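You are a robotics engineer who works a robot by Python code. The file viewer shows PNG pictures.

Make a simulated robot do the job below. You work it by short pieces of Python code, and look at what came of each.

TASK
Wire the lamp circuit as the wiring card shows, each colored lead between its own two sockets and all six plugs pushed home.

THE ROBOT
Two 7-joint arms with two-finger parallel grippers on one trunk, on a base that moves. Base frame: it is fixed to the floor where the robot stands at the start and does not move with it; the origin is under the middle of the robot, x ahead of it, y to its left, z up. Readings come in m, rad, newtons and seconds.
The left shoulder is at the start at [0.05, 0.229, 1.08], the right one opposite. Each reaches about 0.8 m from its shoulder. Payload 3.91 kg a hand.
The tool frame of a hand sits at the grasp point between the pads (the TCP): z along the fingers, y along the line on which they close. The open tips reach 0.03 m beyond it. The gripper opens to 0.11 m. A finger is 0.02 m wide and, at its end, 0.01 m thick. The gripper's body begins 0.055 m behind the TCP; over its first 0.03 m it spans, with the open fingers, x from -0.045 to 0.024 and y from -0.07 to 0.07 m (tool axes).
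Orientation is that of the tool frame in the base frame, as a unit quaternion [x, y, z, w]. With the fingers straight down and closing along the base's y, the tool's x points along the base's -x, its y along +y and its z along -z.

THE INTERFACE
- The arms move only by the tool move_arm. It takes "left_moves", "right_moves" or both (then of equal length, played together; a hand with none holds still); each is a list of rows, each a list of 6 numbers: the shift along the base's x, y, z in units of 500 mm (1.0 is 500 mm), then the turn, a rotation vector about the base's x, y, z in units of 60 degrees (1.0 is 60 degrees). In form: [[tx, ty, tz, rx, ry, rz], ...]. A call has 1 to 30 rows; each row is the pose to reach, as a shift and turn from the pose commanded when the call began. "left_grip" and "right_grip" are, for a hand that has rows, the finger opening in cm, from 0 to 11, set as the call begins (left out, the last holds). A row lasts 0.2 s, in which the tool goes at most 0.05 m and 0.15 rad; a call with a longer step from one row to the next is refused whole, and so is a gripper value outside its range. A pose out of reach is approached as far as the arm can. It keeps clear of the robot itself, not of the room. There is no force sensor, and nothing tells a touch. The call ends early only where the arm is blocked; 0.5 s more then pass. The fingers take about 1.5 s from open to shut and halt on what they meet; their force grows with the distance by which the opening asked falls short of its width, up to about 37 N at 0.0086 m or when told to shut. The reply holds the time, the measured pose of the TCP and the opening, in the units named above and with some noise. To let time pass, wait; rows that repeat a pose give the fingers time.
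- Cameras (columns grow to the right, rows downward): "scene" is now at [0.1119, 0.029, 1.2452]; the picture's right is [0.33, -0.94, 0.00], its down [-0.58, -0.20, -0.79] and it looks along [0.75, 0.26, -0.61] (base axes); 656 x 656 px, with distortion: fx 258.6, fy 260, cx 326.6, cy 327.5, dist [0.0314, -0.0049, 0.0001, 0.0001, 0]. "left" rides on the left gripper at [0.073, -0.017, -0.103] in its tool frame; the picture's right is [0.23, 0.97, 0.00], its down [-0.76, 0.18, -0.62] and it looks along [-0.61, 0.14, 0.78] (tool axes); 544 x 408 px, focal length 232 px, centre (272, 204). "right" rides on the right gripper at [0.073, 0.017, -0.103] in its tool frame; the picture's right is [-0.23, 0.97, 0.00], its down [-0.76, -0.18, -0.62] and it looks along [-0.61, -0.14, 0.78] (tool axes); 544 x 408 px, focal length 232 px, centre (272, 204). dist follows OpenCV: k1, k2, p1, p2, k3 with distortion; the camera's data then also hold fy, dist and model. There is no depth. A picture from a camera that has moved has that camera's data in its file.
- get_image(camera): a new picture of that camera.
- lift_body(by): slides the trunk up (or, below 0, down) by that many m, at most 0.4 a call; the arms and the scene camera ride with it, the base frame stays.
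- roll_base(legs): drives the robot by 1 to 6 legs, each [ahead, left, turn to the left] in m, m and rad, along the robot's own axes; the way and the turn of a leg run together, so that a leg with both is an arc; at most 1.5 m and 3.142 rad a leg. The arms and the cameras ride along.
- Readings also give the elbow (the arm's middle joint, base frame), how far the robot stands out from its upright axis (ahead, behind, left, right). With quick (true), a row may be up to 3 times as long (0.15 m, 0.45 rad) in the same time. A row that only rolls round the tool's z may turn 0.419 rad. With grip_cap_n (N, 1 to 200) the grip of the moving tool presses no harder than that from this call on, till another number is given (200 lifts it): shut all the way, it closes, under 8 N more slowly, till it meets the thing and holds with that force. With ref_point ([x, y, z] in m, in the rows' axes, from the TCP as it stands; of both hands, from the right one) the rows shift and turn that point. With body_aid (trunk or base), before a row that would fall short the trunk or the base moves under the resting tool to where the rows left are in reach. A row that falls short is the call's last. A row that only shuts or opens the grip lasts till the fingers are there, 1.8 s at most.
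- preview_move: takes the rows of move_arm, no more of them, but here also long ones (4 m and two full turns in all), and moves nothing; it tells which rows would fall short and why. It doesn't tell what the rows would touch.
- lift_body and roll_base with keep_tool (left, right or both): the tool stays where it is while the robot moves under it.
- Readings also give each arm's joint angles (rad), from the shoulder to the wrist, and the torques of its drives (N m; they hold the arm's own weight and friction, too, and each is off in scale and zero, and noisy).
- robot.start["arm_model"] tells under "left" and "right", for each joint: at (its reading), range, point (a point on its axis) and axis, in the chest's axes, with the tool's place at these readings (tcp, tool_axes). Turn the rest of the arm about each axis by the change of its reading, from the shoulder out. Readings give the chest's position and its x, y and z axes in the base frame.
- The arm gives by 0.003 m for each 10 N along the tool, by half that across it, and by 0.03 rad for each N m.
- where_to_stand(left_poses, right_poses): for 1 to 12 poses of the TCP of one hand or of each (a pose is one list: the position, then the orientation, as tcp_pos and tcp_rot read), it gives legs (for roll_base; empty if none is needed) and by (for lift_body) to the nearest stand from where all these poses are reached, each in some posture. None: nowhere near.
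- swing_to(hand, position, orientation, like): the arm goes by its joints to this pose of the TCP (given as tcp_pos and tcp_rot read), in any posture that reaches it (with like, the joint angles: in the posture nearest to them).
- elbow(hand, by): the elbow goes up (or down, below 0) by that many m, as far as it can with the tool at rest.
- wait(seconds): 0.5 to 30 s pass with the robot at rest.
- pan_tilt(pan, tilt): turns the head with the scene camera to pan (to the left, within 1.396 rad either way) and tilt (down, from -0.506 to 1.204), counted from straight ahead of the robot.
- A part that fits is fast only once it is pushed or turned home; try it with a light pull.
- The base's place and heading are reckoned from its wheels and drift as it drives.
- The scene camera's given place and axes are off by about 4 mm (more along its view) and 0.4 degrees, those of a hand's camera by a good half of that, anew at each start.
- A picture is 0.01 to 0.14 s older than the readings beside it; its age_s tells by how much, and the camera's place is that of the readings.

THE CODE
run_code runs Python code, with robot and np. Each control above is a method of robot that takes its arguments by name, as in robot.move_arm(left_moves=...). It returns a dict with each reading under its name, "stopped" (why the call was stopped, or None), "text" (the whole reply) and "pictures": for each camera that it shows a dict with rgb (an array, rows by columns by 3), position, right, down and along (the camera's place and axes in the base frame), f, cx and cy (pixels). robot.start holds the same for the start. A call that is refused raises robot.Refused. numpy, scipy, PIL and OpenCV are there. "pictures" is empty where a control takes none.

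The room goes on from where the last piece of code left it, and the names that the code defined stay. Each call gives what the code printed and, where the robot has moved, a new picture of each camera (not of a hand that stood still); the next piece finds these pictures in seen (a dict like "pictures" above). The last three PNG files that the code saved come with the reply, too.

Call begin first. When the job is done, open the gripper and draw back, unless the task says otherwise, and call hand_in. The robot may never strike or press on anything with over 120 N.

Request:
begin()

```text
The code runs in /workdir/runs/start0.
clock: 0.0
left_tcp_pos: [0.3281, 0.1263, 1.1133]
left_tcp_rot: [0.0, 1.0, -0.001, 0.0]
left_opening: 0.11
left_joint angles: [2.159, 0.681, -1.468, 1.967, 2.192, -1.806, 1.386]
left_joint torques: [11.51, -0.4, 5.2, -2.85, 0.02, 0.07, 0.03]
left_elbow: [0.2624, 0.4092, 1.223]
right_tcp_pos: [0.326, -0.1331, 1.1228]
right_tcp_rot: [0.0, 1.0, 0.0, 0.0]
right_opening: 0.1099
right_joint angles: [1.957, 0.648, -1.196, 1.955, -1.014, 1.981, -1.655]
right_joint torques: [9.89, 0.64, 5.15, -3.82, 0.13, 0.13, 0.03]
right_elbow: [0.2858, -0.3997, 1.1827]
trunk travel left (down, up): [-0.3, 0.203]
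robot x, y, heading: [0.0031, -0.0024, 0.004]
stands out: [0.374, 0.295, 0.469, 0.468]
chest position: [0.0006, -0.0, 1.0796]
chest axes: [[1.0, 0.0, 0.0], [0.0, 1.0, 0.0], [0.0, 0.0, 1.0]]
head pan, tilt: [0.337, 0.658]
at 0 s; pictures: scene, right, left
```

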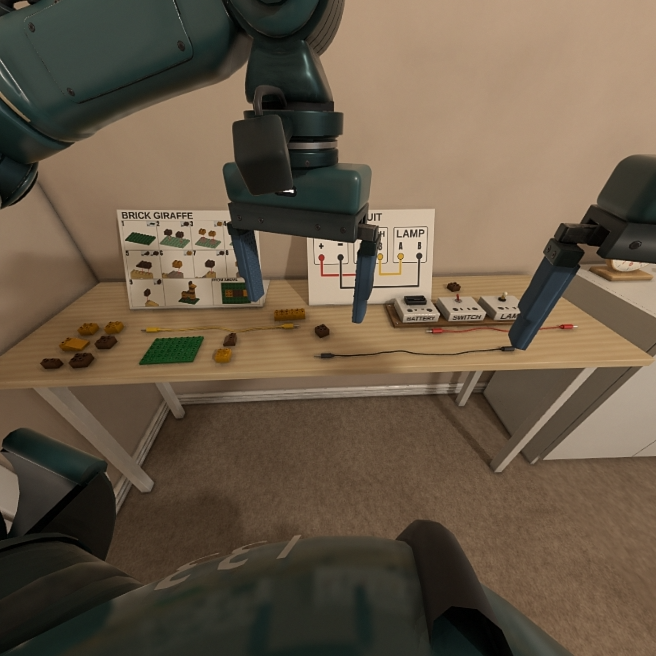

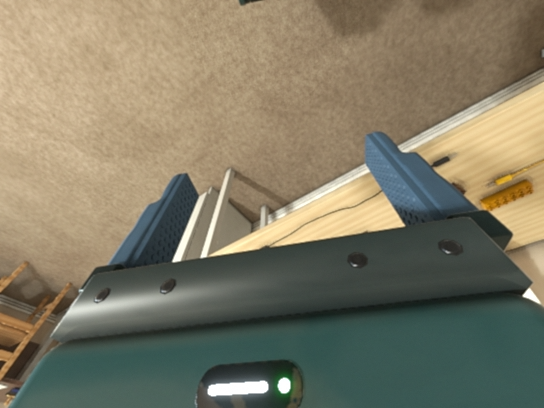

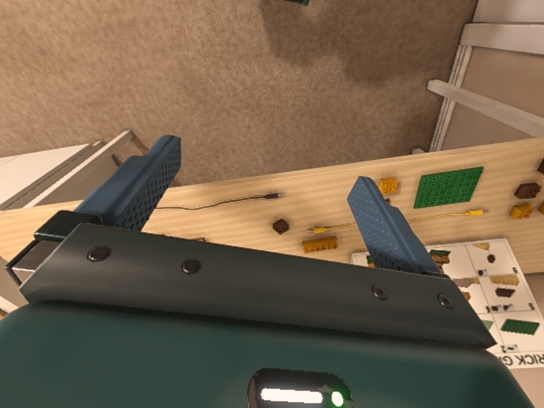

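```python
import json
from PIL import Image
s=robot.start
for k,v in s.items():
    if k not in('pictures','text'): print(k,v)
for c,p in s['pictures'].items():
    print(c,{k:(v if k!='rgb' else v.shape) for k,v in p.items()})
im=Image.fromarray(s['pictures']['scene']['rgb'])
im.crop((280,180,620,400)).resize((1360,880),Image.LANCZOS).save('a.png')
```

```text
stopped None
clock 0.0
left_tcp_pos [0.3281, 0.1263, 1.1133]
left_tcp_rot [0.0, 1.0, -0.001, 0.0]
left_opening 0.11
left_joint angles [2.159, 0.681, -1.468, 1.967, 2.192, -1.806, 1.386]
left_joint torques [11.51, -0.4, 5.2, -2.85, 0.02, 0.07, 0.03]
left_elbow [0.2624, 0.4092, 1.223]
right_tcp_pos [0.326, -0.1331, 1.1228]
right_tcp_rot [0.0, 1.0, 0.0, 0.0]
right_opening 0.1099
right_joint angles [1.957, 0.648, -1.196, 1.955, -1.014, 1.981, -1.655]
right_joint torques [9.89, 0.64, 5.15, -3.82, 0.13, 0.13, 0.03]
right_elbow [0.2858, -0.3997, 1.1827]
trunk travel left (down, up) [-0.3, 0.203]
robot x, y, heading [0.0031, -0.0024, 0.004]
stands out [0.374, 0.295, 0.469, 0.468]
chest position [0.0006, -0.0, 1.0796]
chest axes [[1.0, 0.0, 0.0], [0.0, 1.0, 0.0], [0.0, 0.0, 1.0]]
head pan, tilt [0.337, 0.658]
arm_model {'left': {'at': [2.15932, 0.68068, -1.46765, 1.96664, 2.19126, -1.80589, 1.38614], 'range': [[-1.15192, 2.96706], [-0.40143, 2.56563], [-2.56563, 2.56563], [0.03491, 2.51327], [-2.86234, 2.86234], [-2.00713, 2.00713], [-3.00197, 3.00197]], 'point': [[0.05, 0.1646, 0.0], [0.05, 0.229, 0.0], [0.1101, 0.2875, 0.0401], [0.2597, 0.4086, 0.1424], [0.2923, 0.3225, 0.1761], [0.3286, 0.1275, 0.2237], [0.3286, 0.1275, 0.1687]], 'axis': [[0.0, -1.0, 0.0], [-0.5552, 0.0, 0.8317], [-0.6464, -0.6293, -0.4315], [0.6062, -0.0801, -0.7913], [-0.1783, 0.9559, -0.2333], [-0.9831, -0.1833, 0.0003], [0.0002, 0.0005, 1.0]], 'slides':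 [False, False, False, False, False, False, False], 'tcp': [0.3286, 0.1274, 0.0337], 'tool_axes': [[-1.0, 0.0003, 0.0002], [0.0003, 1.0, -0.0005], [-0.0002, -0.0005, -1.0]]}, 'right': {'at': [1.95634, 0.64787, -1.1952, 1.95512, -1.01439, 1.9806, -1.65527], 'range': [[-1.15192, 2.96706], [-0.40143, 2.56563], [-2.56563, 2.56563], [0.03491, 2.51327], [-2.86234, 2.86234], [-2.00713, 2.00713], [-3.00197, 3.00197]], 'point': [[0.05, -0.1646, 0.0], [0.05, -0.229, 0.0], [0.1187, -0.2851, 0.0279], [0.2867, -0.4012, 0.104], [0.3107, -0.3191, 0.1519], [0.3264, -0.1327, 0.2332], [0.3265, -0.1327, 0.1782]], 'axis': [[0.0, -1.0, 0.0], [0.3761, 0.0, -0.9266], [0.7388, -0.6035, 0.2999], [-0.555, -0.2925, 0.7787], [0.0773, 0.9139, 0.3984], [-0.9964, 0.0844, -0.0003], [0.0003, 0.0, -1.0]], 'slides': [False, False, False, False, False, False, False], 'tcp': [0.3265, -0.1327, 0.0432], 'tool_axes': [[-1.0, 0.0001, -0.0003], [0.0001, 1.0, 0.0], [0.0003, 0.0, -1.0]]}}
scene {'position': array([0.1119, 0.029 , 1.2452]), 'right': array([ 0.3313, -0.9435,  0.    ]), 'down': array([-0.5774, -0.2027, -0.7909]), 'along': array([ 0.7463,  0.262 , -0.6119]), 'f': 258.6, 'cx': 326.6, 'cy': 327.5, 'fy': 260.0, 'dist': array([ 0.0314, -0.0049,  0.0001,  0.0001,  0.    ]), 'model': 'radial', 'age_s': 0.034, 'rgb': (656, 656, 3)}
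right {'position': array([ 0.2553, -0.1161,  1.2277]), 'right': array([ 2.280e-01,  9.736e-01, -9.000e-04]), 'down': array([ 0.7613, -0.1777,  0.6237]), 'along': array([ 0.6071, -0.1429, -0.7817]), 'f': 232.4, 'cx': 272.0, 'cy': 204.0, 'age_s': 0.046, 'rgb': (408, 544, 3)}
left {'position': array([0.2567, 0.1097, 1.2175]), 'right': array([-2.280e-01,  9.736e-01, -2.000e-04]), 'down': array([0.7617, 0.1785, 0.623 ]), 'along': array([ 0.6066,  0.1419, -0.7823]), 'f': 232.4, 'cx': 272.0, 'cy': 204.0, 'age_s': 0.04, 'rgb': (408, 544, 3)}
at 0 s; pictures: a.png
```

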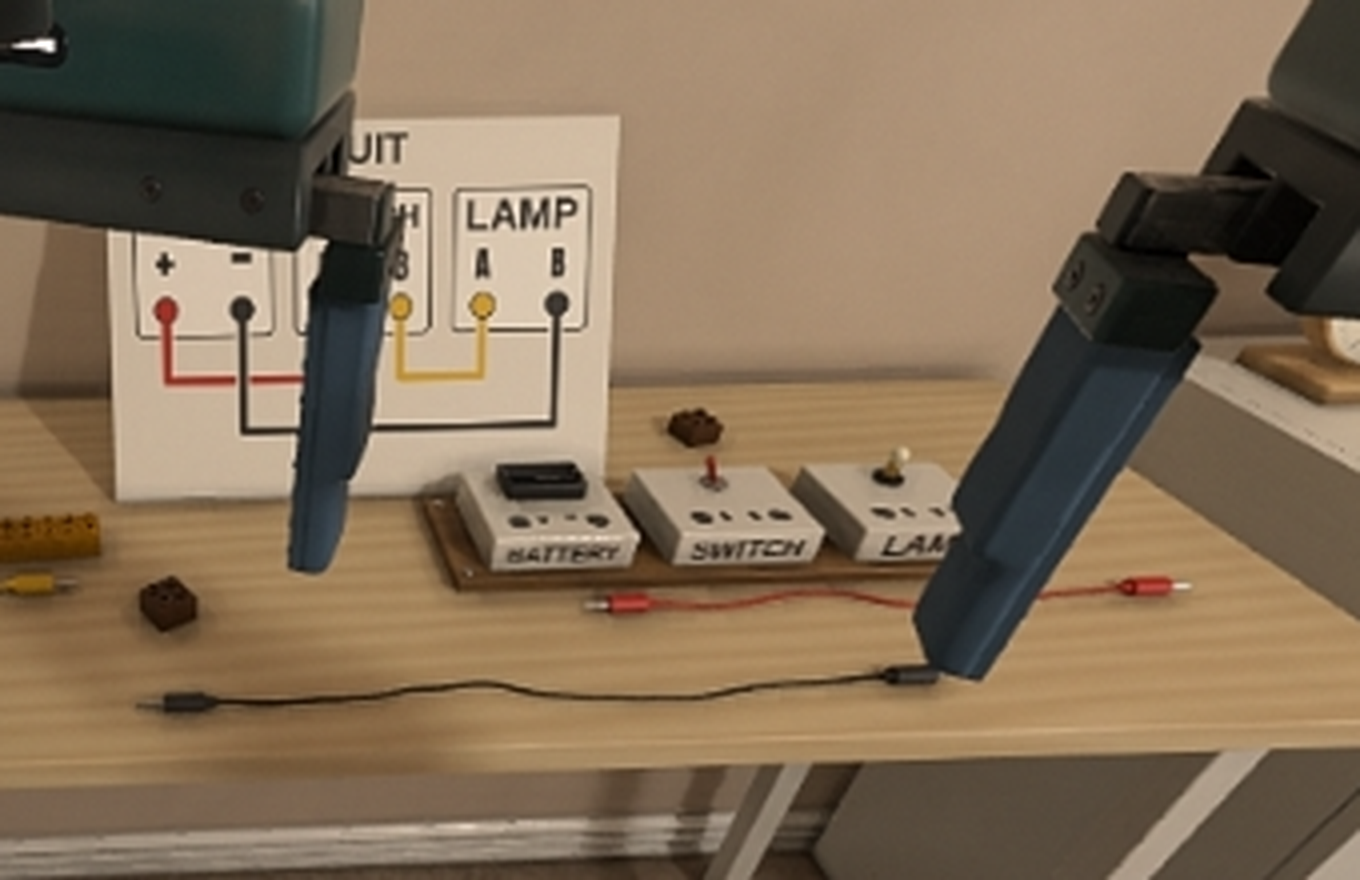

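```python
import cv2
from scipy.spatial.transform import Rotation as Rot
np.set_printoptions(precision=4,suppress=True,linewidth=160)
def ray(p,u,v):
    fx=p['f'];fy=p.get('fy',fx)
    if 'dist' in p:
        K=np.array([[fx,0,p['cx']],[0,fy,p['cy']],[0,0,1.]])
        x,y=cv2.undistortPoints(np.array([[[u,v]]],float),K,np.array(p['dist'],float))[0,0]
    else:
        x=(u-p['cx'])/fx;y=(v-p['cy'])/fy
    d=x*np.array(p['right'])+y*np.array(p['down'])+np.array(p['along'])
    return np.array(p['position']),d/np.linalg.norm(d)
def proj(p,X):
    d=np.array(X)-p['position']
    z=d@p['along'];x=d@p['right']/z;y=d@p['down']/z
    if 'dist' in p:
        k1,k2,p1,p2,k3=p['dist'];r2=x*x+y*y;k=1+k1*r2+k2*r2*r2+k3*r2**3
        x,y=x*k+2*p1*x*y+p2*(r2+2*x*x),y*k+p1*(r2+2*y*y)+2*p2*x*y
    return np.array([p['cx']+p['f']*x,p['cy']+p.get('fy',p['f'])*y])
def onz(p,u,v,z):
    o,d=ray(p,u,v);return o+d*(z-o[2])/d[2]
def tri(obs):
    A=np.zeros((3,3));b=np.zeros(3)
    for p,u,v in obs:
        o,d=ray(p,u,v);M=np.eye(3)-np.outer(d,d);A+=M;b+=M@o
    X=np.linalg.solve(A,b)
    return X,[np.round(proj(p,X)-[u,v],1) for p,u,v in obs]
P=robot.start['pictures']
print(tri([(P['scene'],322,331),(P['left'],281,226)]))
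print(tri([(P['scene'],326,355),(P['left'],273,196),(P['right'],441,161)]))
print(tri([(P['scene'],222,355),(P['left'],388,186)]))
for uv in [(0,387),(200,379),(400,372),(650,364),(100,282),(525,276),(395,327),(520,322),(310,305),(434,304),(326,355),(508,349),(436,331),(566,327),(150,330),(288,325)]:
    print(uv,onz(P['scene'],*uv,0.75))
```

```text
(array([0.6476, 0.2275, 0.7925]), [array([ 1.1, -0.5]), array([ 1.2, -0.6])])
(array([0.5781, 0.1902, 0.7708]), [array([1.5, 0.5]), array([ 1.2, -0. ]), array([0.8, 0.3])])
(array([0.4863, 0.4425, 0.775 ]), [array([2.2, 0.3]), array([ 2.6, -0. ])])
(0, 387) [0.2474 0.8899 0.75  ]
(200, 379) [0.4165 0.4681 0.75  ]
(400, 372) [0.6036 0.0028 0.75  ]
(650, 364) [ 0.8475 -0.5939  0.75  ]
(100, 282) [0.6951 1.1796 0.75  ]
(525, 276) [ 1.3109 -0.4144  0.75  ]
(395, 327) [0.7892 0.0399 0.75  ]
(520, 322) [ 0.9455 -0.3273  0.75  ]
(310, 305) [0.818  0.3389 0.75  ]
(434, 304) [ 0.9681 -0.0712  0.75  ]
(326, 355) [0.5992 0.2018 0.75  ]
(508, 349) [ 0.7916 -0.269   0.75  ]
(436, 331) [ 0.8104 -0.0805  0.75  ]
(566, 327) [ 0.9616 -0.451   0.75  ]
(150, 330) [0.5257 0.7455 0.75  ]
(288, 325) [0.6875 0.3606 0.75  ]
at 0 s; pictures: none, as the robot has not moved
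```

```python
state={}
def upd(r):
    for k,v in r.items():
        if k not in('pictures','text'): state[k]=v
    if r.get('stopped'): print('STOPPED',r['stopped'])
    return r
upd(robot.start)
rows_l=[[0,0.15*i/4/0.5,0,0,0,0] for i in range(1,5)]
rows_r=[[0,-0.15*i/4/0.5,0,0,0,0] for i in range(1,5)]
r=upd(robot.move_arm(left_moves=rows_l,right_moves=rows_r))
print(r['text'])
r=upd(robot.roll_base(legs=[[0,0,0.381]]))
r=upd(robot.pan_tilt(pan=0,tilt=0.6))
print(r['text'])
```

```text
clock: 1.4
left_tcp_pos: [0.3296, 0.278, 1.1121]
left_tcp_rot: [0.0, 1.0, -0.002, 0.0]
left_opening: 0.11
left_joint angles: [2.197, 1.115, -1.51, 2.005, 2.121, -1.995, 1.019]
left_joint torques: [9.2, -2.38, 5.07, -2.27, 0.0, -0.06, 0.12]
left_elbow: [0.1734, 0.4987, 1.1711]
right_tcp_pos: [0.3257, -0.284, 1.1205]
right_tcp_rot: [0.0, 1.0, 0.001, 0.0]
right_opening: 0.1099
right_joint angles: [2.269, 1.122, -1.566, 1.991, -0.997, 2.0, -2.143]
right_joint torques: [6.81, -3.63, 5.29, -3.48, 0.04, 0.21, 0.09]
right_elbow: [0.1659, -0.4992, 1.1754]
left joints allow a turn about the tool's z of: [4.014, -2.094]
right joints allow a turn about the tool's z of: [5.411, -0.873]
trunk travel left (down, up): [-0.3, 0.203]
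robot x, y, heading: [0.0031, -0.0024, 0.004]
stands out: [0.376, 0.295, 0.562, 0.562]
chest position: [-0.0007, -0.0007, 1.0781]
chest axes: [[1.0, 0.0, 0.0], [0.0, 1.0, 0.0], [0.0, 0.0, 1.0]]
head pan, tilt: [0.337, 0.658]
clock: 4.3
left_tcp_pos: [0.203, 0.3806, 1.1135]
left_tcp_rot: [-0.188, 0.982, -0.001, 0.0]
left_opening: 0.11
left_joint angles: [2.197, 1.114, -1.51, 2.005, 2.121, -1.995, 1.021]
left_joint torques: [9.43, -2.08, 5.17, -2.08, 0.01, 0.0, 0.01]
left_elbow: [-0.0221, 0.5275, 1.169]
right_tcp_pos: [0.4066, -0.1425, 1.1218]
right_tcp_rot: [-0.189, 0.982, 0.0, 0.0]
right_opening: 0.1099
right_joint angles: [2.267, 1.121, -1.566, 1.991, -0.997, 2.002, -2.14]
right_joint torques: [7.39, -3.07, 5.19, -4.04, 0.13, 0.1, 0.06]
right_elbow: [0.3434, -0.4041, 1.1771]
trunk travel left (down, up): [-0.298, 0.205]
robot x, y, heading: [-0.0007, -0.0039, 0.376]
stands out: [0.376, 0.295, 0.562, 0.562]
chest position: [-0.0007, -0.0007, 1.0781]
chest axes: [[0.9292, 0.3696, 0.0], [-0.3696, 0.9292, 0.0], [0.0, 0.0, 1.0]]
head pan, tilt: [0.0, 0.6]
at 4 s; pictures: scene, right, left
```

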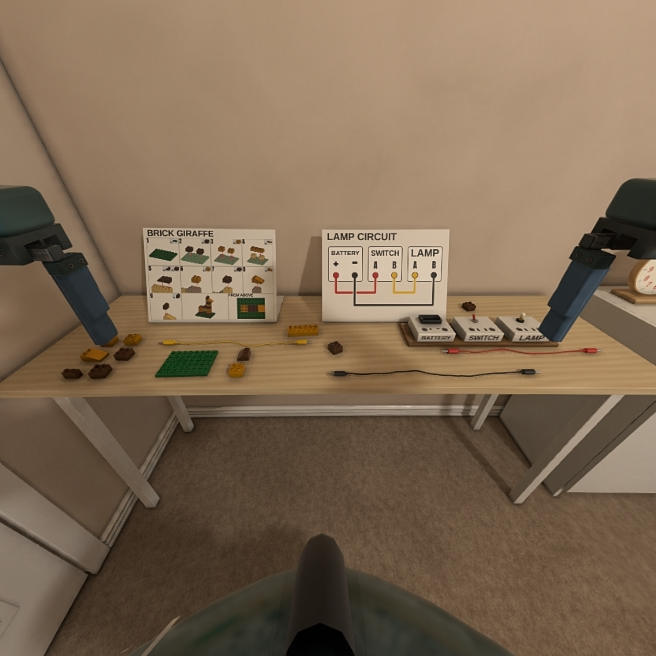

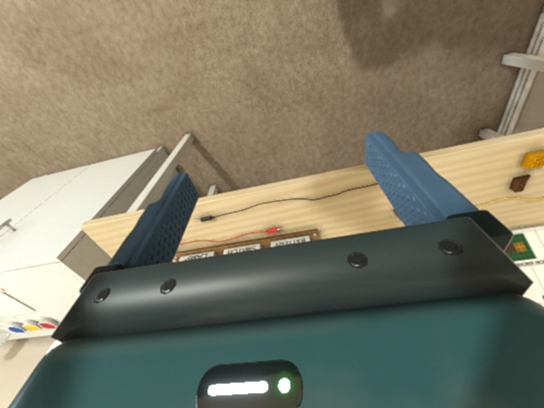

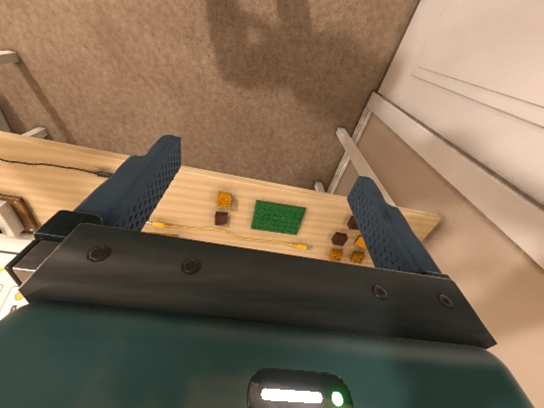

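```python
def crop(p,box,scale,name):
    im=Image.fromarray(p['rgb']).crop(box)
    im.resize((int(im.width*scale),int(im.height*scale)),Image.BICUBIC).save(name)
P1=dict(seen)
crop(P1['scene'],(310,220,620,400),4.5,'a.png')
crop(P1['scene'],(50,220,360,400),4.5,'b.png')
TH=0.381
Rz=Rot.from_euler('z',TH)
def T(X): return Rz.inv().apply(X)   # base -> table frame
def B(X): return Rz.apply(X)
for n,uv in dict(e0=(0,396),e1=(328,395),e2=(655,393),bl=(118,296),br=(545,296),b0=(408,346),b1=(560,345),c0=(323,321),c1=(445,320),k0=(340,374),k1=(528,372),r0=(452,351),r1=(590,351),y0=(169,343),y1=(302,343)).items():
    print(n,T(onz(P1['scene'],*uv,0.765)))
for a in [((P1['scene'],340,374),(P1['left'],104,174),(P['scene'],326,355)),((P1['scene'],528,372),(P1['right'],207,219)),((P1['scene'],452,351),(P1['right'],272,230)),((P1['scene'],169,343),(P1['left'],302,247)),((P1['scene'],302,343),(P1['left'],159,225))]:
    X,e=tri(a);print(T(X),e)
```

```text
e0 [0.5459 0.7592 0.765 ]
e1 [ 0.5401 -0.0046  0.765 ]
e2 [ 0.5515 -0.7746  0.765 ]
bl [1.0449 0.8183 0.765 ]
br [ 1.0405 -0.8599  0.765 ]
b0 [ 0.7268 -0.245   0.765 ]
b1 [ 0.7322 -0.6912  0.765 ]
c0 [0.864  0.0103 0.765 ]
c1 [ 0.8691 -0.4083  0.765 ]
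k0 [ 0.6101 -0.0366  0.765 ]
k1 [ 0.619  -0.5272  0.765 ]
r0 [ 0.7037 -0.3658  0.765 ]
r1 [ 0.7049 -0.7539  0.765 ]
y0 [0.7436 0.4733 0.765 ]
y1 [0.7418 0.0731 0.765 ]
[ 0.5933 -0.0345  0.7836] [array([-0.3, -0.6]), array([-0.2,  0.2]), array([0.2, 0.8])]
[ 0.6253 -0.5351  0.7576] [array([0.3, 0.4]), array([0.2, 0.3])]
[ 0.7125 -0.3735  0.7543] [array([0.4, 0.9]), array([0.5, 0.9])]
[0.715  0.4509 0.7882] [array([ 0.1, -0.3]), array([ 0.2, -0.3])]
[0.7244 0.0706 0.7805] [array([ 0.1, -0.5]), array([ 0.3, -0.6])]
at 4 s; pictures: a.png, b.png
```

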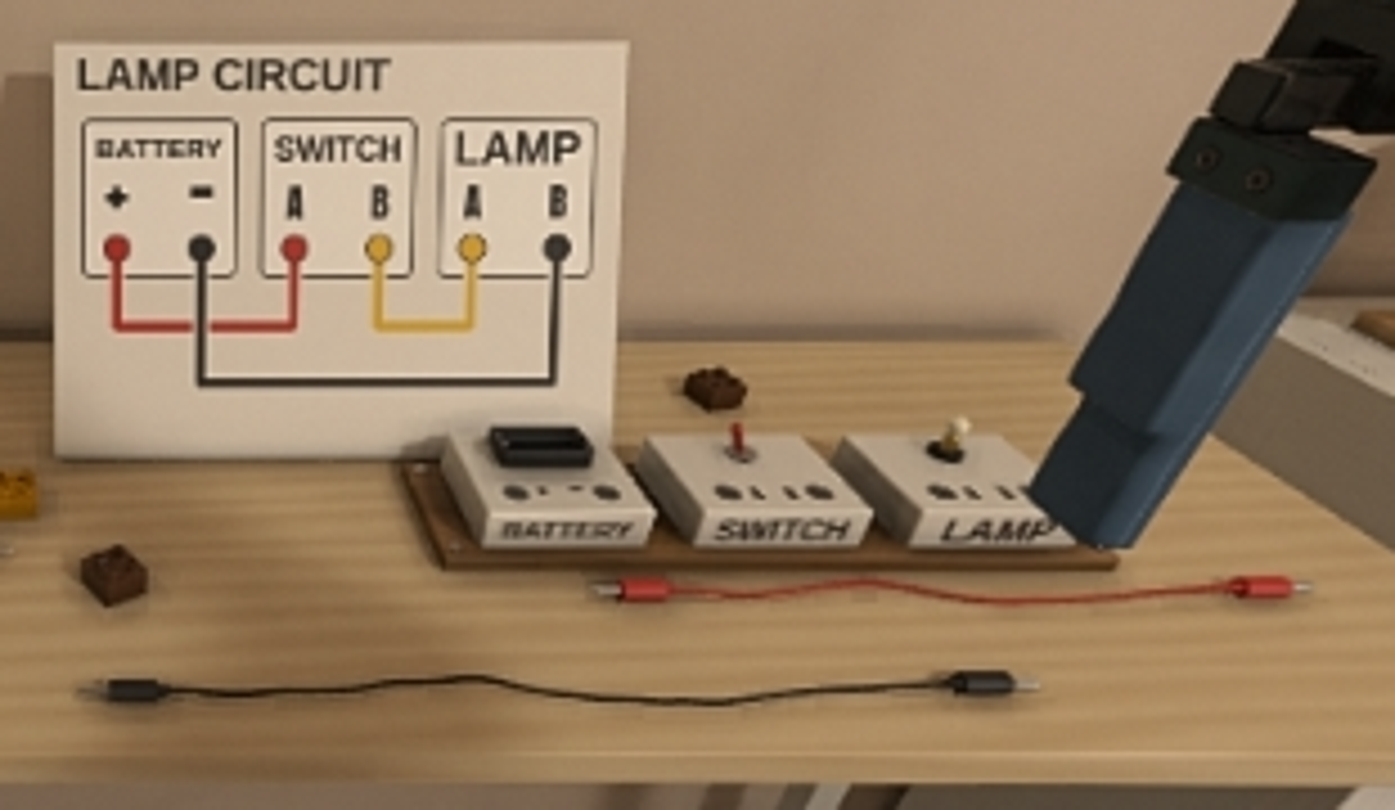

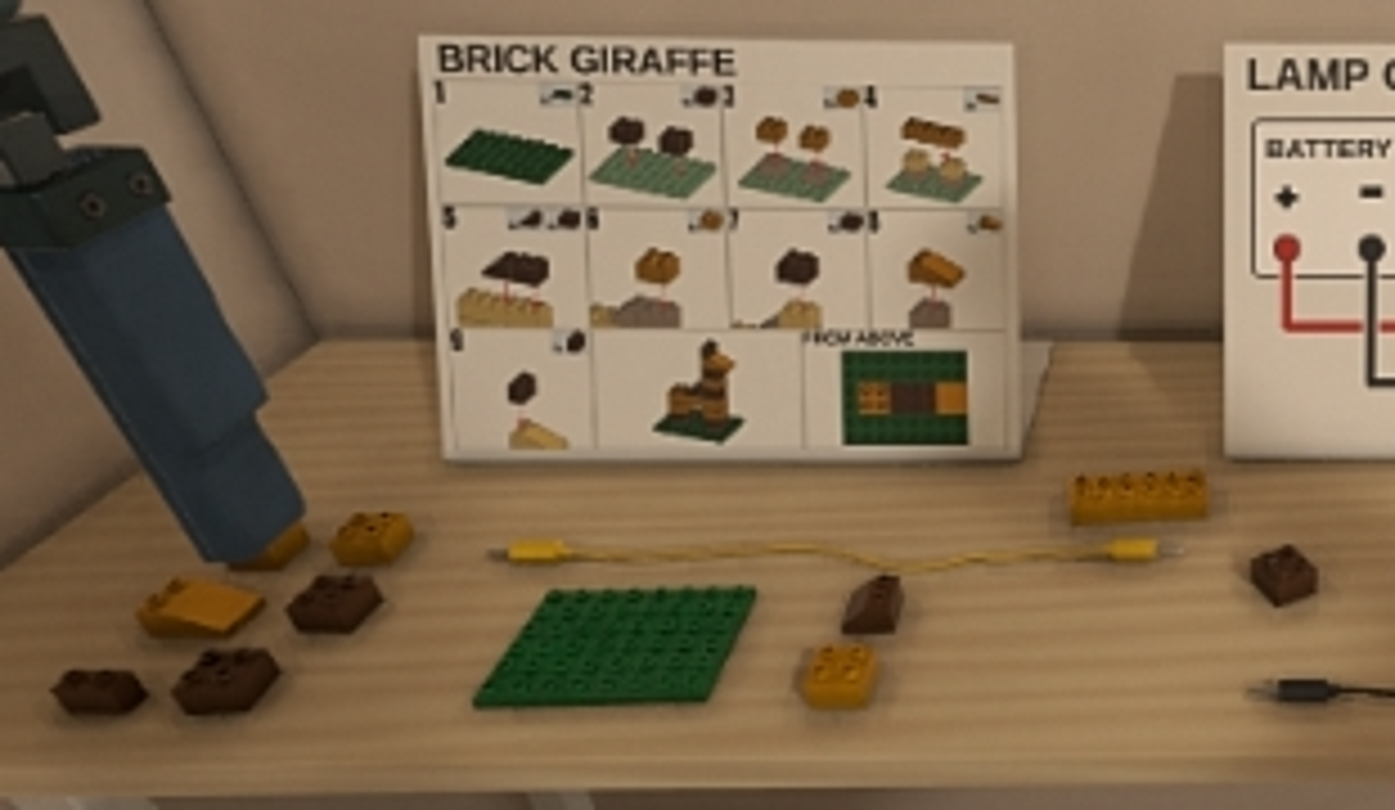

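```python
for n,uv in dict(cab=(548,492),legR=(520,503),legL=(155,506),wallL=(105,570)).items():
    print(n,T(onz(P1['scene'],*uv,0.0)))
r=upd(robot.pan_tilt(pan=-1.1,tilt=0.9))
Image.fromarray(robot.get_image(camera='scene')['pictures']['scene']['rgb']).save('a.png')
r=upd(robot.pan_tilt(pan=0,tilt=0.7))
```

```text
cab [ 0.6724 -0.9706  0.    ]
legR [ 0.6279 -0.8229  0.    ]
legL [0.6186 0.7223 0.    ]
wallL [0.4228 0.7888 0.    ]
at 8 s; pictures: scene, a.png
```

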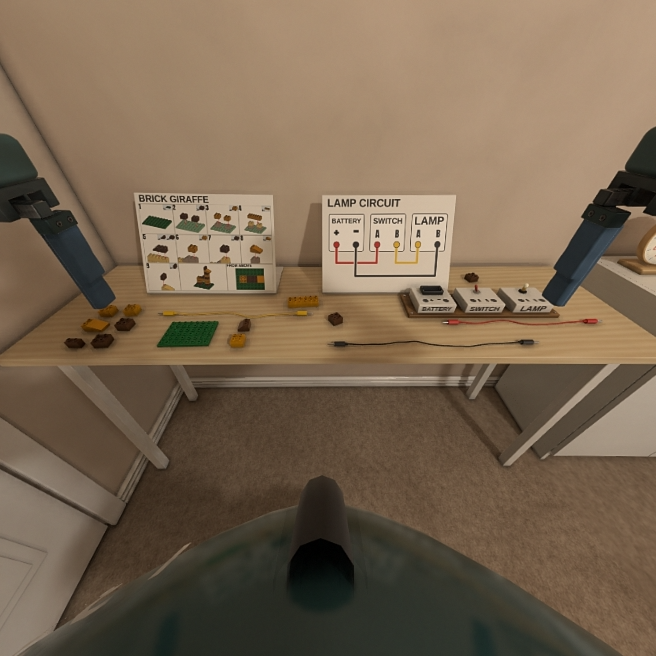

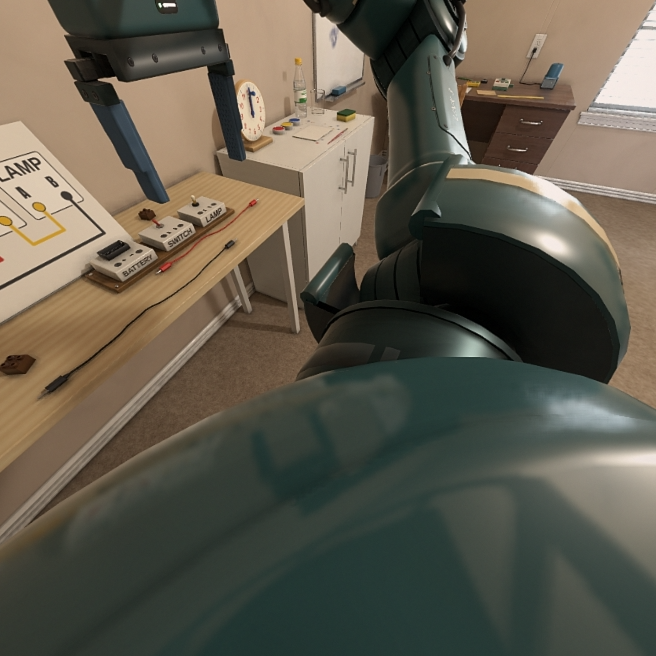

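```python
r=upd(robot.roll_base(legs=[[0.0,-0.33,0.0],[0.16,0,0]]))
r=upd(robot.pan_tilt(pan=0,tilt=0.7))
print(r['text'])
print(T(r['left_tcp_pos']),T(r['right_tcp_pos']),T(r['chest position']))
```

```text
clock: 13.5
left_tcp_pos: [0.4817, 0.1202, 1.1125]
left_tcp_rot: [-0.186, 0.983, 0.001, 0.0]
left_opening: 0.11
left_joint angles: [2.197, 1.114, -1.51, 2.005, 2.121, -1.995, 1.021]
left_joint torques: [9.59, -2.37, 5.15, -2.16, 0.0, 0.06, 0.08]
left_elbow: [0.2571, 0.268, 1.1704]
right_tcp_pos: [0.6821, -0.4032, 1.1217]
right_tcp_rot: [-0.185, 0.983, 0.0, 0.0]
right_opening: 0.1099
right_joint angles: [2.267, 1.121, -1.566, 1.991, -0.997, 2.002, -2.14]
right_joint torques: [7.5, -3.05, 5.23, -3.86, 0.13, 0.14, 0.02]
right_elbow: [0.6146, -0.6633, 1.1747]
trunk travel left (down, up): [-0.298, 0.205]
robot x, y, heading: [0.2728, -0.2577, 0.374]
stands out: [0.376, 0.295, 0.562, 0.562]
chest position: [0.274, -0.2589, 1.0781]
chest axes: [[0.931, 0.3651, 0.0], [-0.3651, 0.931, 0.0], [0.0, 0.0, 1.0]]
head pan, tilt: [0.0, 0.7]
[ 0.4919 -0.0675  1.1125] [ 0.4833 -0.6279  1.1217] [ 0.1581 -0.3422  1.0781]
at 14 s; pictures: scene, right, left
```

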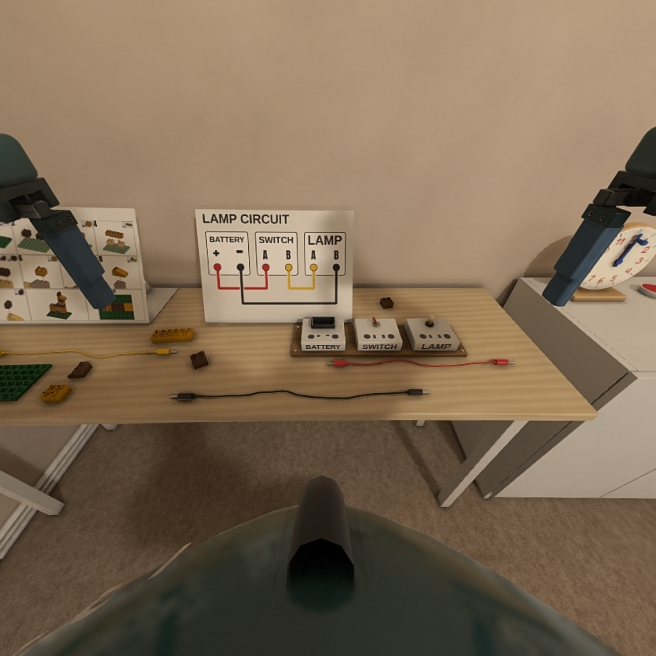

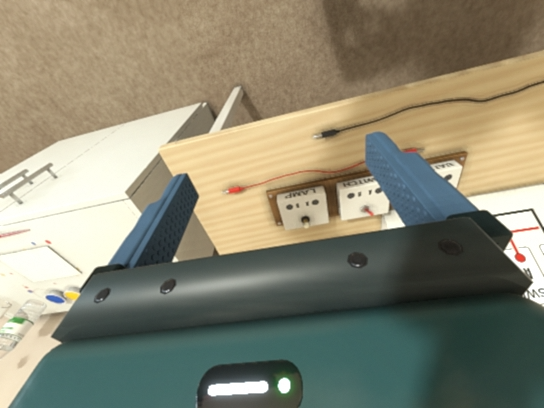

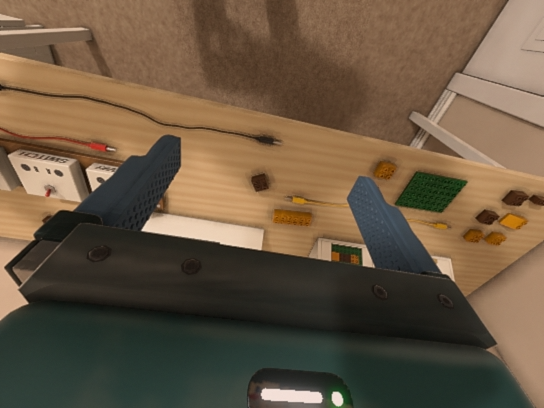

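```python
from scipy.spatial.transform import Slerp
def pose(h,st=None):
    st=st or state
    return T(np.array(st[h+'_tcp_pos'])),Rz.inv()*Rot.from_quat(st[h+'_tcp_rot'])
def mkR(z,x):
    z=np.array(z,float);z/=np.linalg.norm(z);x=np.array(x,float);x-=z*(x@z);x/=np.linalg.norm(x)
    return Rot.from_matrix(np.column_stack([x,np.cross(z,x),z]))
RD=mkR([0,0,-1],[-1,0,0])
def rot(ax,deg): return Rot.from_euler(ax,deg,degrees=True)
def path_rows(h,wps,step=0.035,astep=0.12,start=None):
    p0,R0=start or pose(h); rows=[]; pa,Ra=p0,R0
    for pb,Rb in wps:
        pb=np.array(pb,float); Rb=Ra if Rb is None else Rb
        dr=(Rb*Ra.inv()).as_rotvec()
        n=max(1,int(np.ceil(max(np.linalg.norm(pb-pa)/step,np.linalg.norm(dr)/astep))))
        for i in range(1,n+1):
            rows.append((pa+(pb-pa)*i/n,Rot.from_rotvec(dr*i/n)*Ra))
        pa,Ra=pb,Rb
    return rows
def enc(rows,p0,R0):
    return [list(map(float,np.r_[B(p-p0)/0.5,B((R*R0.inv()).as_rotvec())/(np.pi/3)])) for p,R in rows]
last={}
def go(h,*wps,grip=None,step=0.035,astep=0.12,quiet=False,**kw):
    rows=path_rows(h,wps,step,astep); p0,R0=pose(h)
    while rows:
        ch,rows=rows[:30],rows[30:]
        a={h+'_moves':enc(ch,p0,R0)}
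        if grip is not None: a[h+'_grip']=grip
        r=upd(robot.move_arm(**a,**kw)); last['r']=r
        p0,R0=ch[-1]
        p,R=pose(h)
        if r['stopped'] or np.linalg.norm(p-p0)>0.01: print(r['text']);break
    if not quiet: print(h,'pos',p,'err mm',np.round((p-p0)*1e3,1),'rot err deg',np.round(np.degrees((R*R0.inv()).as_rotvec()),2),'open',state[h+'_opening'],'q',state[h+' joint angles'.replace(' ','_',1)])
    return r
def prev(h,*wps,start=None):
    p0,R0=pose(h)
    rows=[(np.array(p,float),R) for p,R in wps]
    r=robot.preview_move(**{h+'_moves':enc(rows,p0,R0)});print(r['text']);return r
def rel(h,d=(0,0,0),rv=(0,0,0),n=1,grip=None,hold=0,quiet=False,**kw):
    d=np.array(d,float);rv=np.radians(np.array(rv,float))
    rows=[list(map(float,np.r_[B(d*i/n)/0.5,B(rv*i/n)/(np.pi/3)])) for i in list(range(1,n+1))+[n]*hold]
    a={h+'_moves':rows}
    if grip is not None: a[h+'_grip']=grip
    r=upd(robot.move_arm(**a,**kw)); last['r']=r
    if not quiet: print(h,'pos',pose(h)[0],'open',state[h+'_opening'],'tq',state[h+'_joint torques'])
    return r
def snap(c):
    r=robot.get_image(camera=c); p=dict(r['pictures'][c])
    if 'left_tcp_pos' in r: upd(r)
    p['st']=dict(state); p['cam']=c
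    return p
r=robot.get_image(camera='right');print(r.keys());print(r['text'])
P2=dict(seen)
prev('right',([0.64,-0.50,0.93],RD))
```

```text
dict_keys(['stopped', 'text', 'taken', 'pictures'])
taken
every row is in reach
at 14 s; pictures: scene
```

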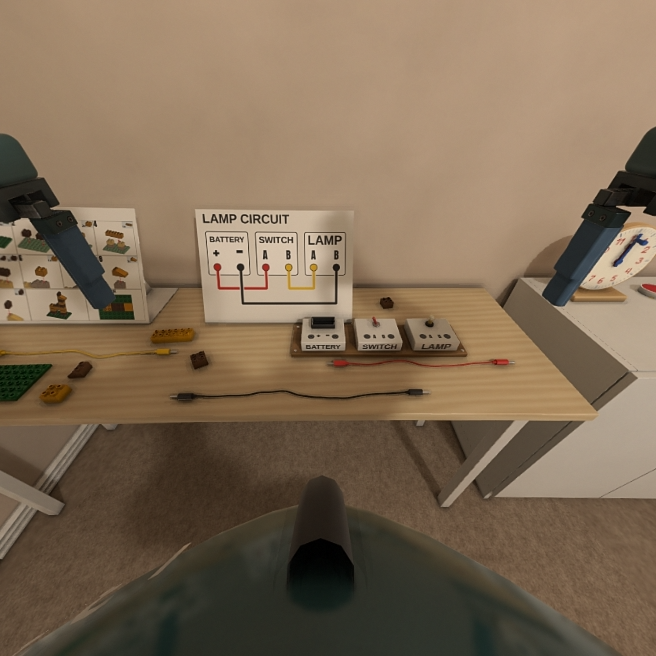

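```python
views=[]
def grab(c):
    p=snap(c); views.append(p); print('view',len(views)-1,c); return p
go('right',([0.70,-0.50,0.96],RD))
grab('right')
go('right',([0.73,-0.60,0.90],RD))
grab('right')
go('right',([0.73,-0.47,0.90],RD))
grab('right')
go('right',([0.73,-0.33,0.90],RD))
grab('right')
def show(p,name,box=None,scale=2,flip=False):
    im=Image.fromarray(p['rgb'])
    if box: im=im.crop(box)
    im=im.resize((int(im.width*scale),int(im.height*scale)),Image.BICUBIC)
    if flip: im=im.rotate(180)
    im.save(name)
show(views[1],'a.png',(72,40,472,280),3,True);show(views[2],'b.png',(72,40,472,280),3,True);show(views[3],'c.png',(72,40,472,280),3,True)
```

```text
right pos [ 0.6985 -0.5026  0.9601] err mm [-1.5 -2.6  0.1] rot err deg [-0.04 -0.22  0.07] open 0.1099 q [1.819, 0.508, -1.738, 1.354, -1.354, 1.573, -2.321]
view 0 right
right pos [ 0.7311 -0.5985  0.8999] err mm [ 1.1  1.5 -0.1] rot err deg [-0.03  0.47  0.07] open 0.1099 q [1.7, 0.628, -1.77, 1.21, -1.424, 1.499, -2.585]
view 1 right
right pos [ 0.7286 -0.4689  0.9009] err mm [-1.4  1.1  0.9] rot err deg [-0.13 -0.09 -0.04] open 0.1099 q [1.695, 0.361, -1.763, 1.168, -1.408, 1.48, -2.361]
view 2 right
right pos [ 0.7299 -0.3304  0.9007] err mm [-0.1 -0.4  0.7] rot err deg [-0.   -0.   -0.04] open 0.1099 q [1.656, -0.047, -1.728, 0.813, -1.398, 1.513, -2.3]
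view 3 right
at 20 s; pictures: scene, right, a.png, b.png, c.png
```

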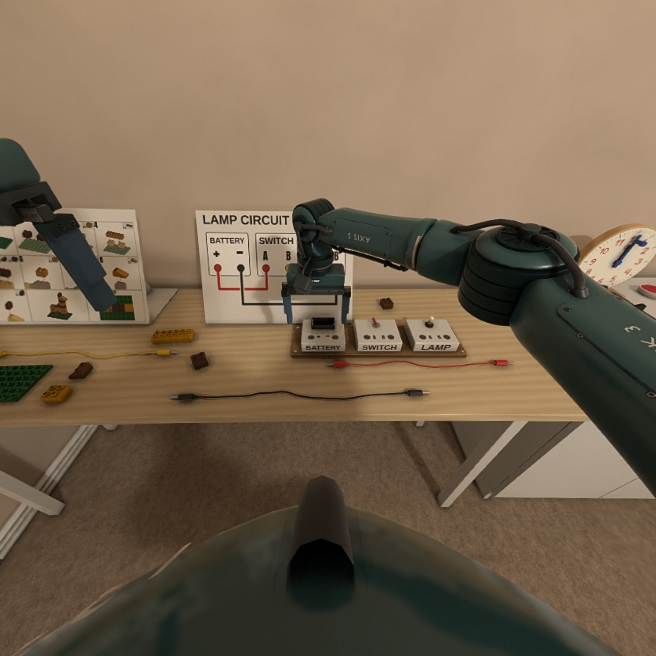

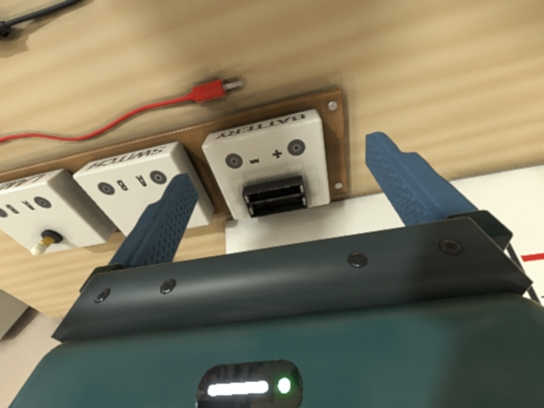

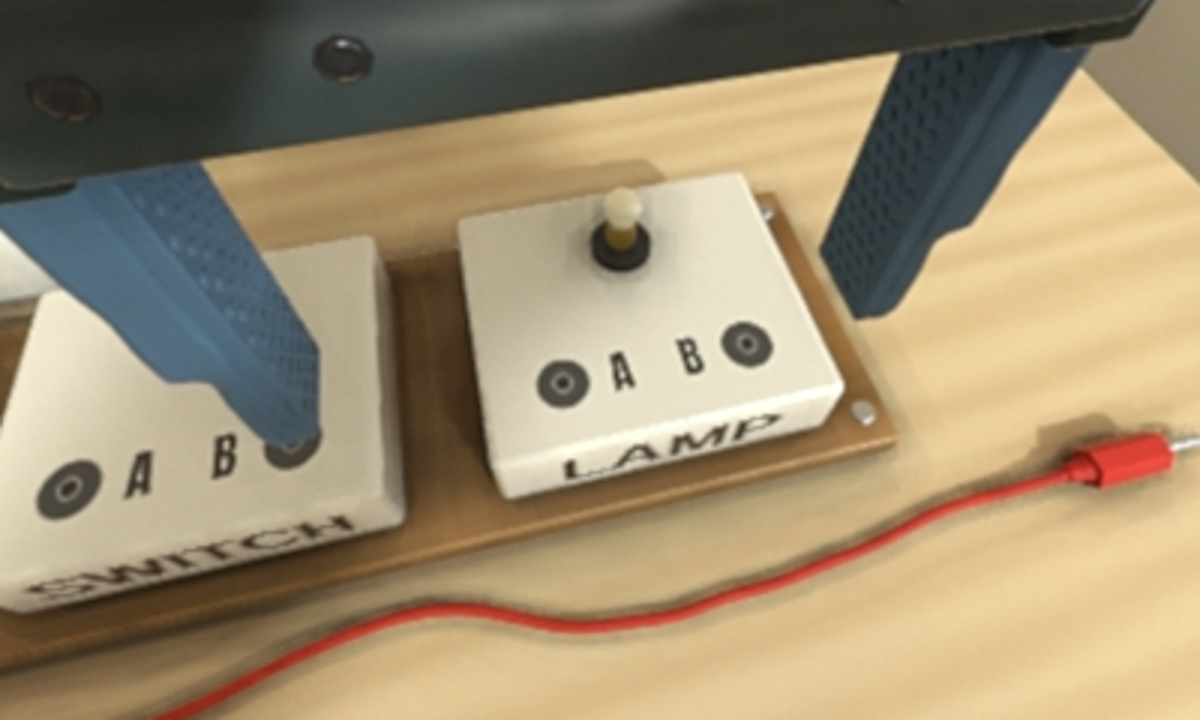

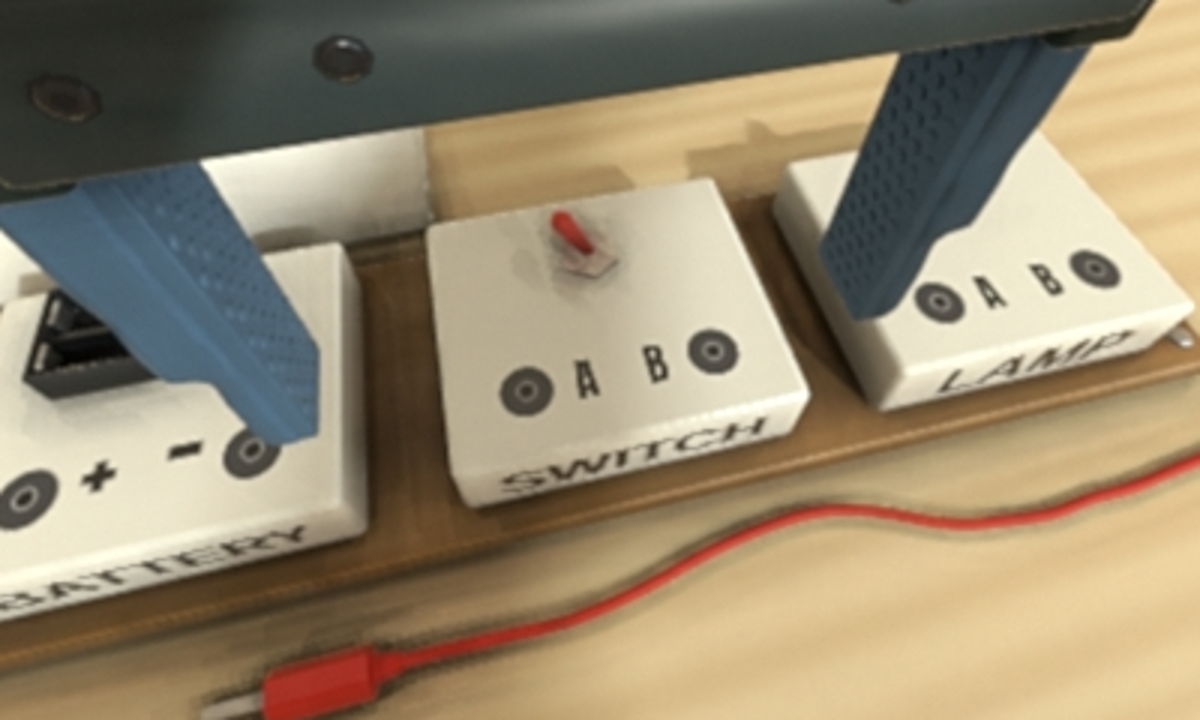

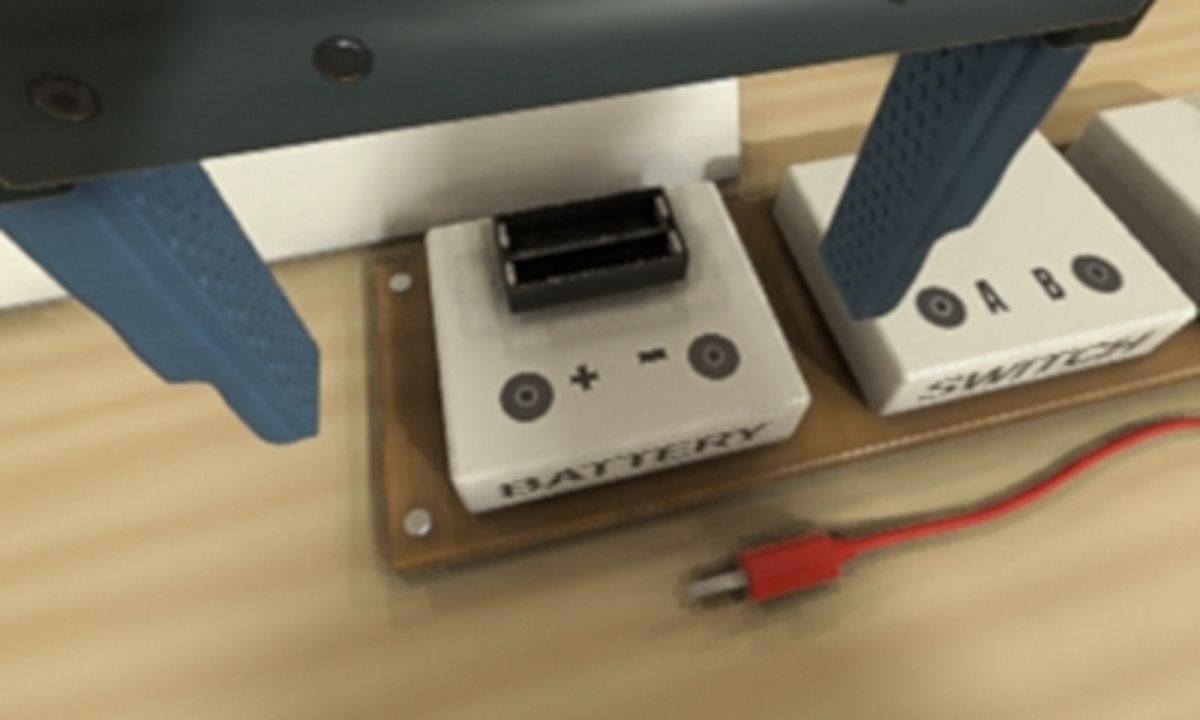

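```python
def unflip(x,y,box,scale): return (box[2]-x/scale-0.5, box[3]-y/scale-0.5)
bx=(72,40,472,280)
def triT(obs):
    X,e=tri(obs);return T(X),e
print(triT([(views[3],*unflip(526,396,bx,3)),(views[2],*unflip(23,498,bx,3))]))
print(triT([(views[3],*unflip(713,356,bx,3)),(views[2],*unflip(252,449,bx,3))]))
print(triT([(views[3],*unflip(940,306,bx,3)),(views[2],*unflip(526,391,bx,3)),(views[1],*unflip(69,488,bx,3))]))
print(triT([(views[3],*unflip(1097,273,bx,3)),(views[2],*unflip(713,351,bx,3))]))
print(triT([(views[2],*unflip(939,302,bx,3)),(views[1],*unflip(563,383,bx,3))]))
print(triT([(views[2],*unflip(1095,268,bx,3)),(views[1],*unflip(747,344,bx,3))]))
print('red tip',triT([(views[3],*unflip(690,591,bx,3)),(views[2],*unflip(203,712,bx,3))]))
print('red neck',triT([(views[3],*unflip(858,546,bx,3)),(views[2],*unflip(406,659,bx,3))]))
```

```text
(array([ 0.753 , -0.3124,  0.806 ]), [array([-0. ,  0.1]), array([ 0. , -0.1])])
(array([ 0.7533, -0.3725,  0.8053]), [array([0. , 0.1]), array([ 0. , -0.1])])
(array([ 0.7533, -0.4524,  0.8054]), [array([-0.2, -0.3]), array([0.2, 0.1]), array([-0.1,  0.3])])
(array([ 0.7536, -0.5127,  0.805 ]), [array([-0. , -0.1]), array([0. , 0.1])])
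(array([ 0.7542, -0.593 ,  0.8039]), [array([-0. , -0.1]), array([0., 0.])])
(array([ 0.7544, -0.6535,  0.8037]), [array([-0.1, -0.1]), array([0. , 0.1])])
red tip (array([ 0.6966, -0.3504,  0.7696]), [array([0.1, 0.4]), array([ 0. , -0.4])])
red neck (array([ 0.6965, -0.4056,  0.7703]), [array([0. , 0.2]), array([-0. , -0.2])])
at 20 s; pictures: none, as the robot has not moved
```

```python
def Rins(alpha,yaw=0):
    a=np.radians(alpha);h=np.array([np.cos(np.radians(yaw)),np.sin(np.radians(yaw)),0]);k=np.array([0,0,1.])
    return mkR(h*np.sin(a)-k*np.cos(a),-k*np.sin(a)-h*np.cos(a))
def Rpick(alpha,dyaw):
    a=np.radians(alpha);d=np.array([np.cos(np.radians(dyaw)),np.sin(np.radians(dyaw)),0]);k=np.array([0,0,1.])
    return mkR(d*np.cos(a)-k*np.sin(a),d*np.sin(a)+k*np.cos(a))
W=[([0.70,-0.40,0.90],Rins(20,0)),([0.69,-0.42,0.87],Rins(40,10)),([0.69,-0.55,0.87],Rins(40,-15)),([0.66,-0.55,0.92],Rins(20,-30)),([0.72,-0.48,0.93],Rins(0,-60)),([0.75,-0.42,0.93],Rins(0,-90))]
prev('right',*W)
```

```text
every row is in reach
at 20 s; pictures: scene
```

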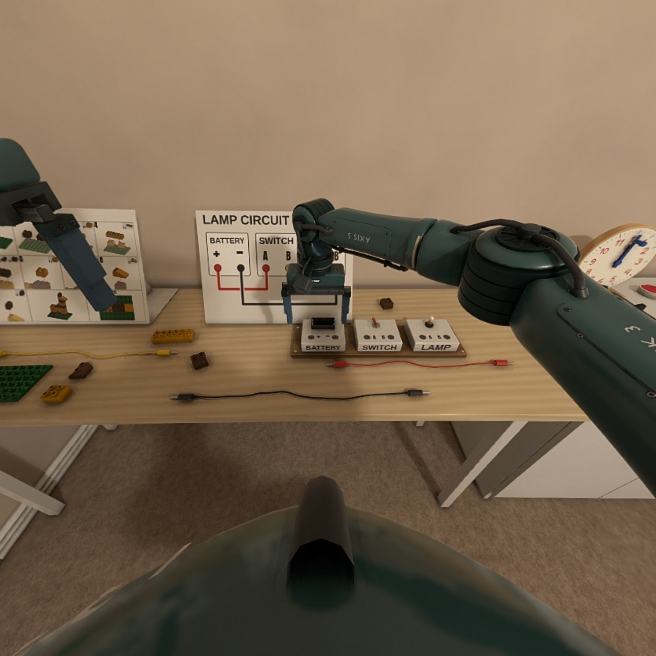

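```python
W[-1]=([0.72,-0.42,0.93],Rins(0,-90))
for w in W:
    go('right',w); robot.wait(seconds=0.5); upd(robot.wait(seconds=0.5)); grab('right')
def sheet(ps,name,cols=3,scale=1):
    h,w=ps[0]['rgb'].shape[:2];rows=(len(ps)+cols-1)//cols
    S=Image.new('RGB',(w*cols,h*rows))
    for i,p in enumerate(ps): S.paste(Image.fromarray(p['rgb']),(w*(i%cols),h*(i//cols)))
    S.save(name)
sheet(views[4:],'a.png')
```

```text
right pos [ 0.7028 -0.3993  0.8981] err mm [ 2.8  0.7 -1.9] rot err deg [ 0.34 -0.24 -0.11] open 0.1099 q [1.803, 0.346, -1.878, 1.562, -1.686, 1.216, -1.892]
view 4 right
right pos [ 0.6898 -0.4201  0.8702] err mm [-0.2 -0.1  0.2] rot err deg [-0.26 -0.12  0.08] open 0.1099 q [1.772, 0.506, -2.002, 1.895, -2.262, 1.028, -1.642]
view 5 right
right pos [ 0.6888 -0.5494  0.8677] err mm [-1.2  0.6 -2.3] rot err deg [ 0.25 -0.04 -0.15] open 0.1099 q [1.77, 0.74, -2.039, 1.96, -2.304, 1.211, -1.424]
view 6 right
right pos [ 0.6615 -0.5512  0.9219] err mm [ 1.5 -1.2  1.9] rot err deg [ 0.19 -0.33  0.42] open 0.1099 q [1.871, 0.735, -1.89, 1.848, -1.742, 1.408, -1.51]
view 7 right
right pos [ 0.7205 -0.4804  0.9293] err mm [ 0.5 -0.4 -0.7] rot err deg [ 0.04  0.57 -0.  ] open 0.1099 q [1.752, 0.408, -1.752, 1.223, -1.37, 1.532, -1.306]
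view 8 right
right pos [ 0.7164 -0.4196  0.9313] err mm [-3.6  0.4  1.3] rot err deg [-0.25 -0.45 -0.32] open 0.1099 q [1.787, 0.257, -1.801, 1.157, -1.316, 1.496, -0.705]
view 9 right
at 34 s; pictures: scene, right, a.png
```

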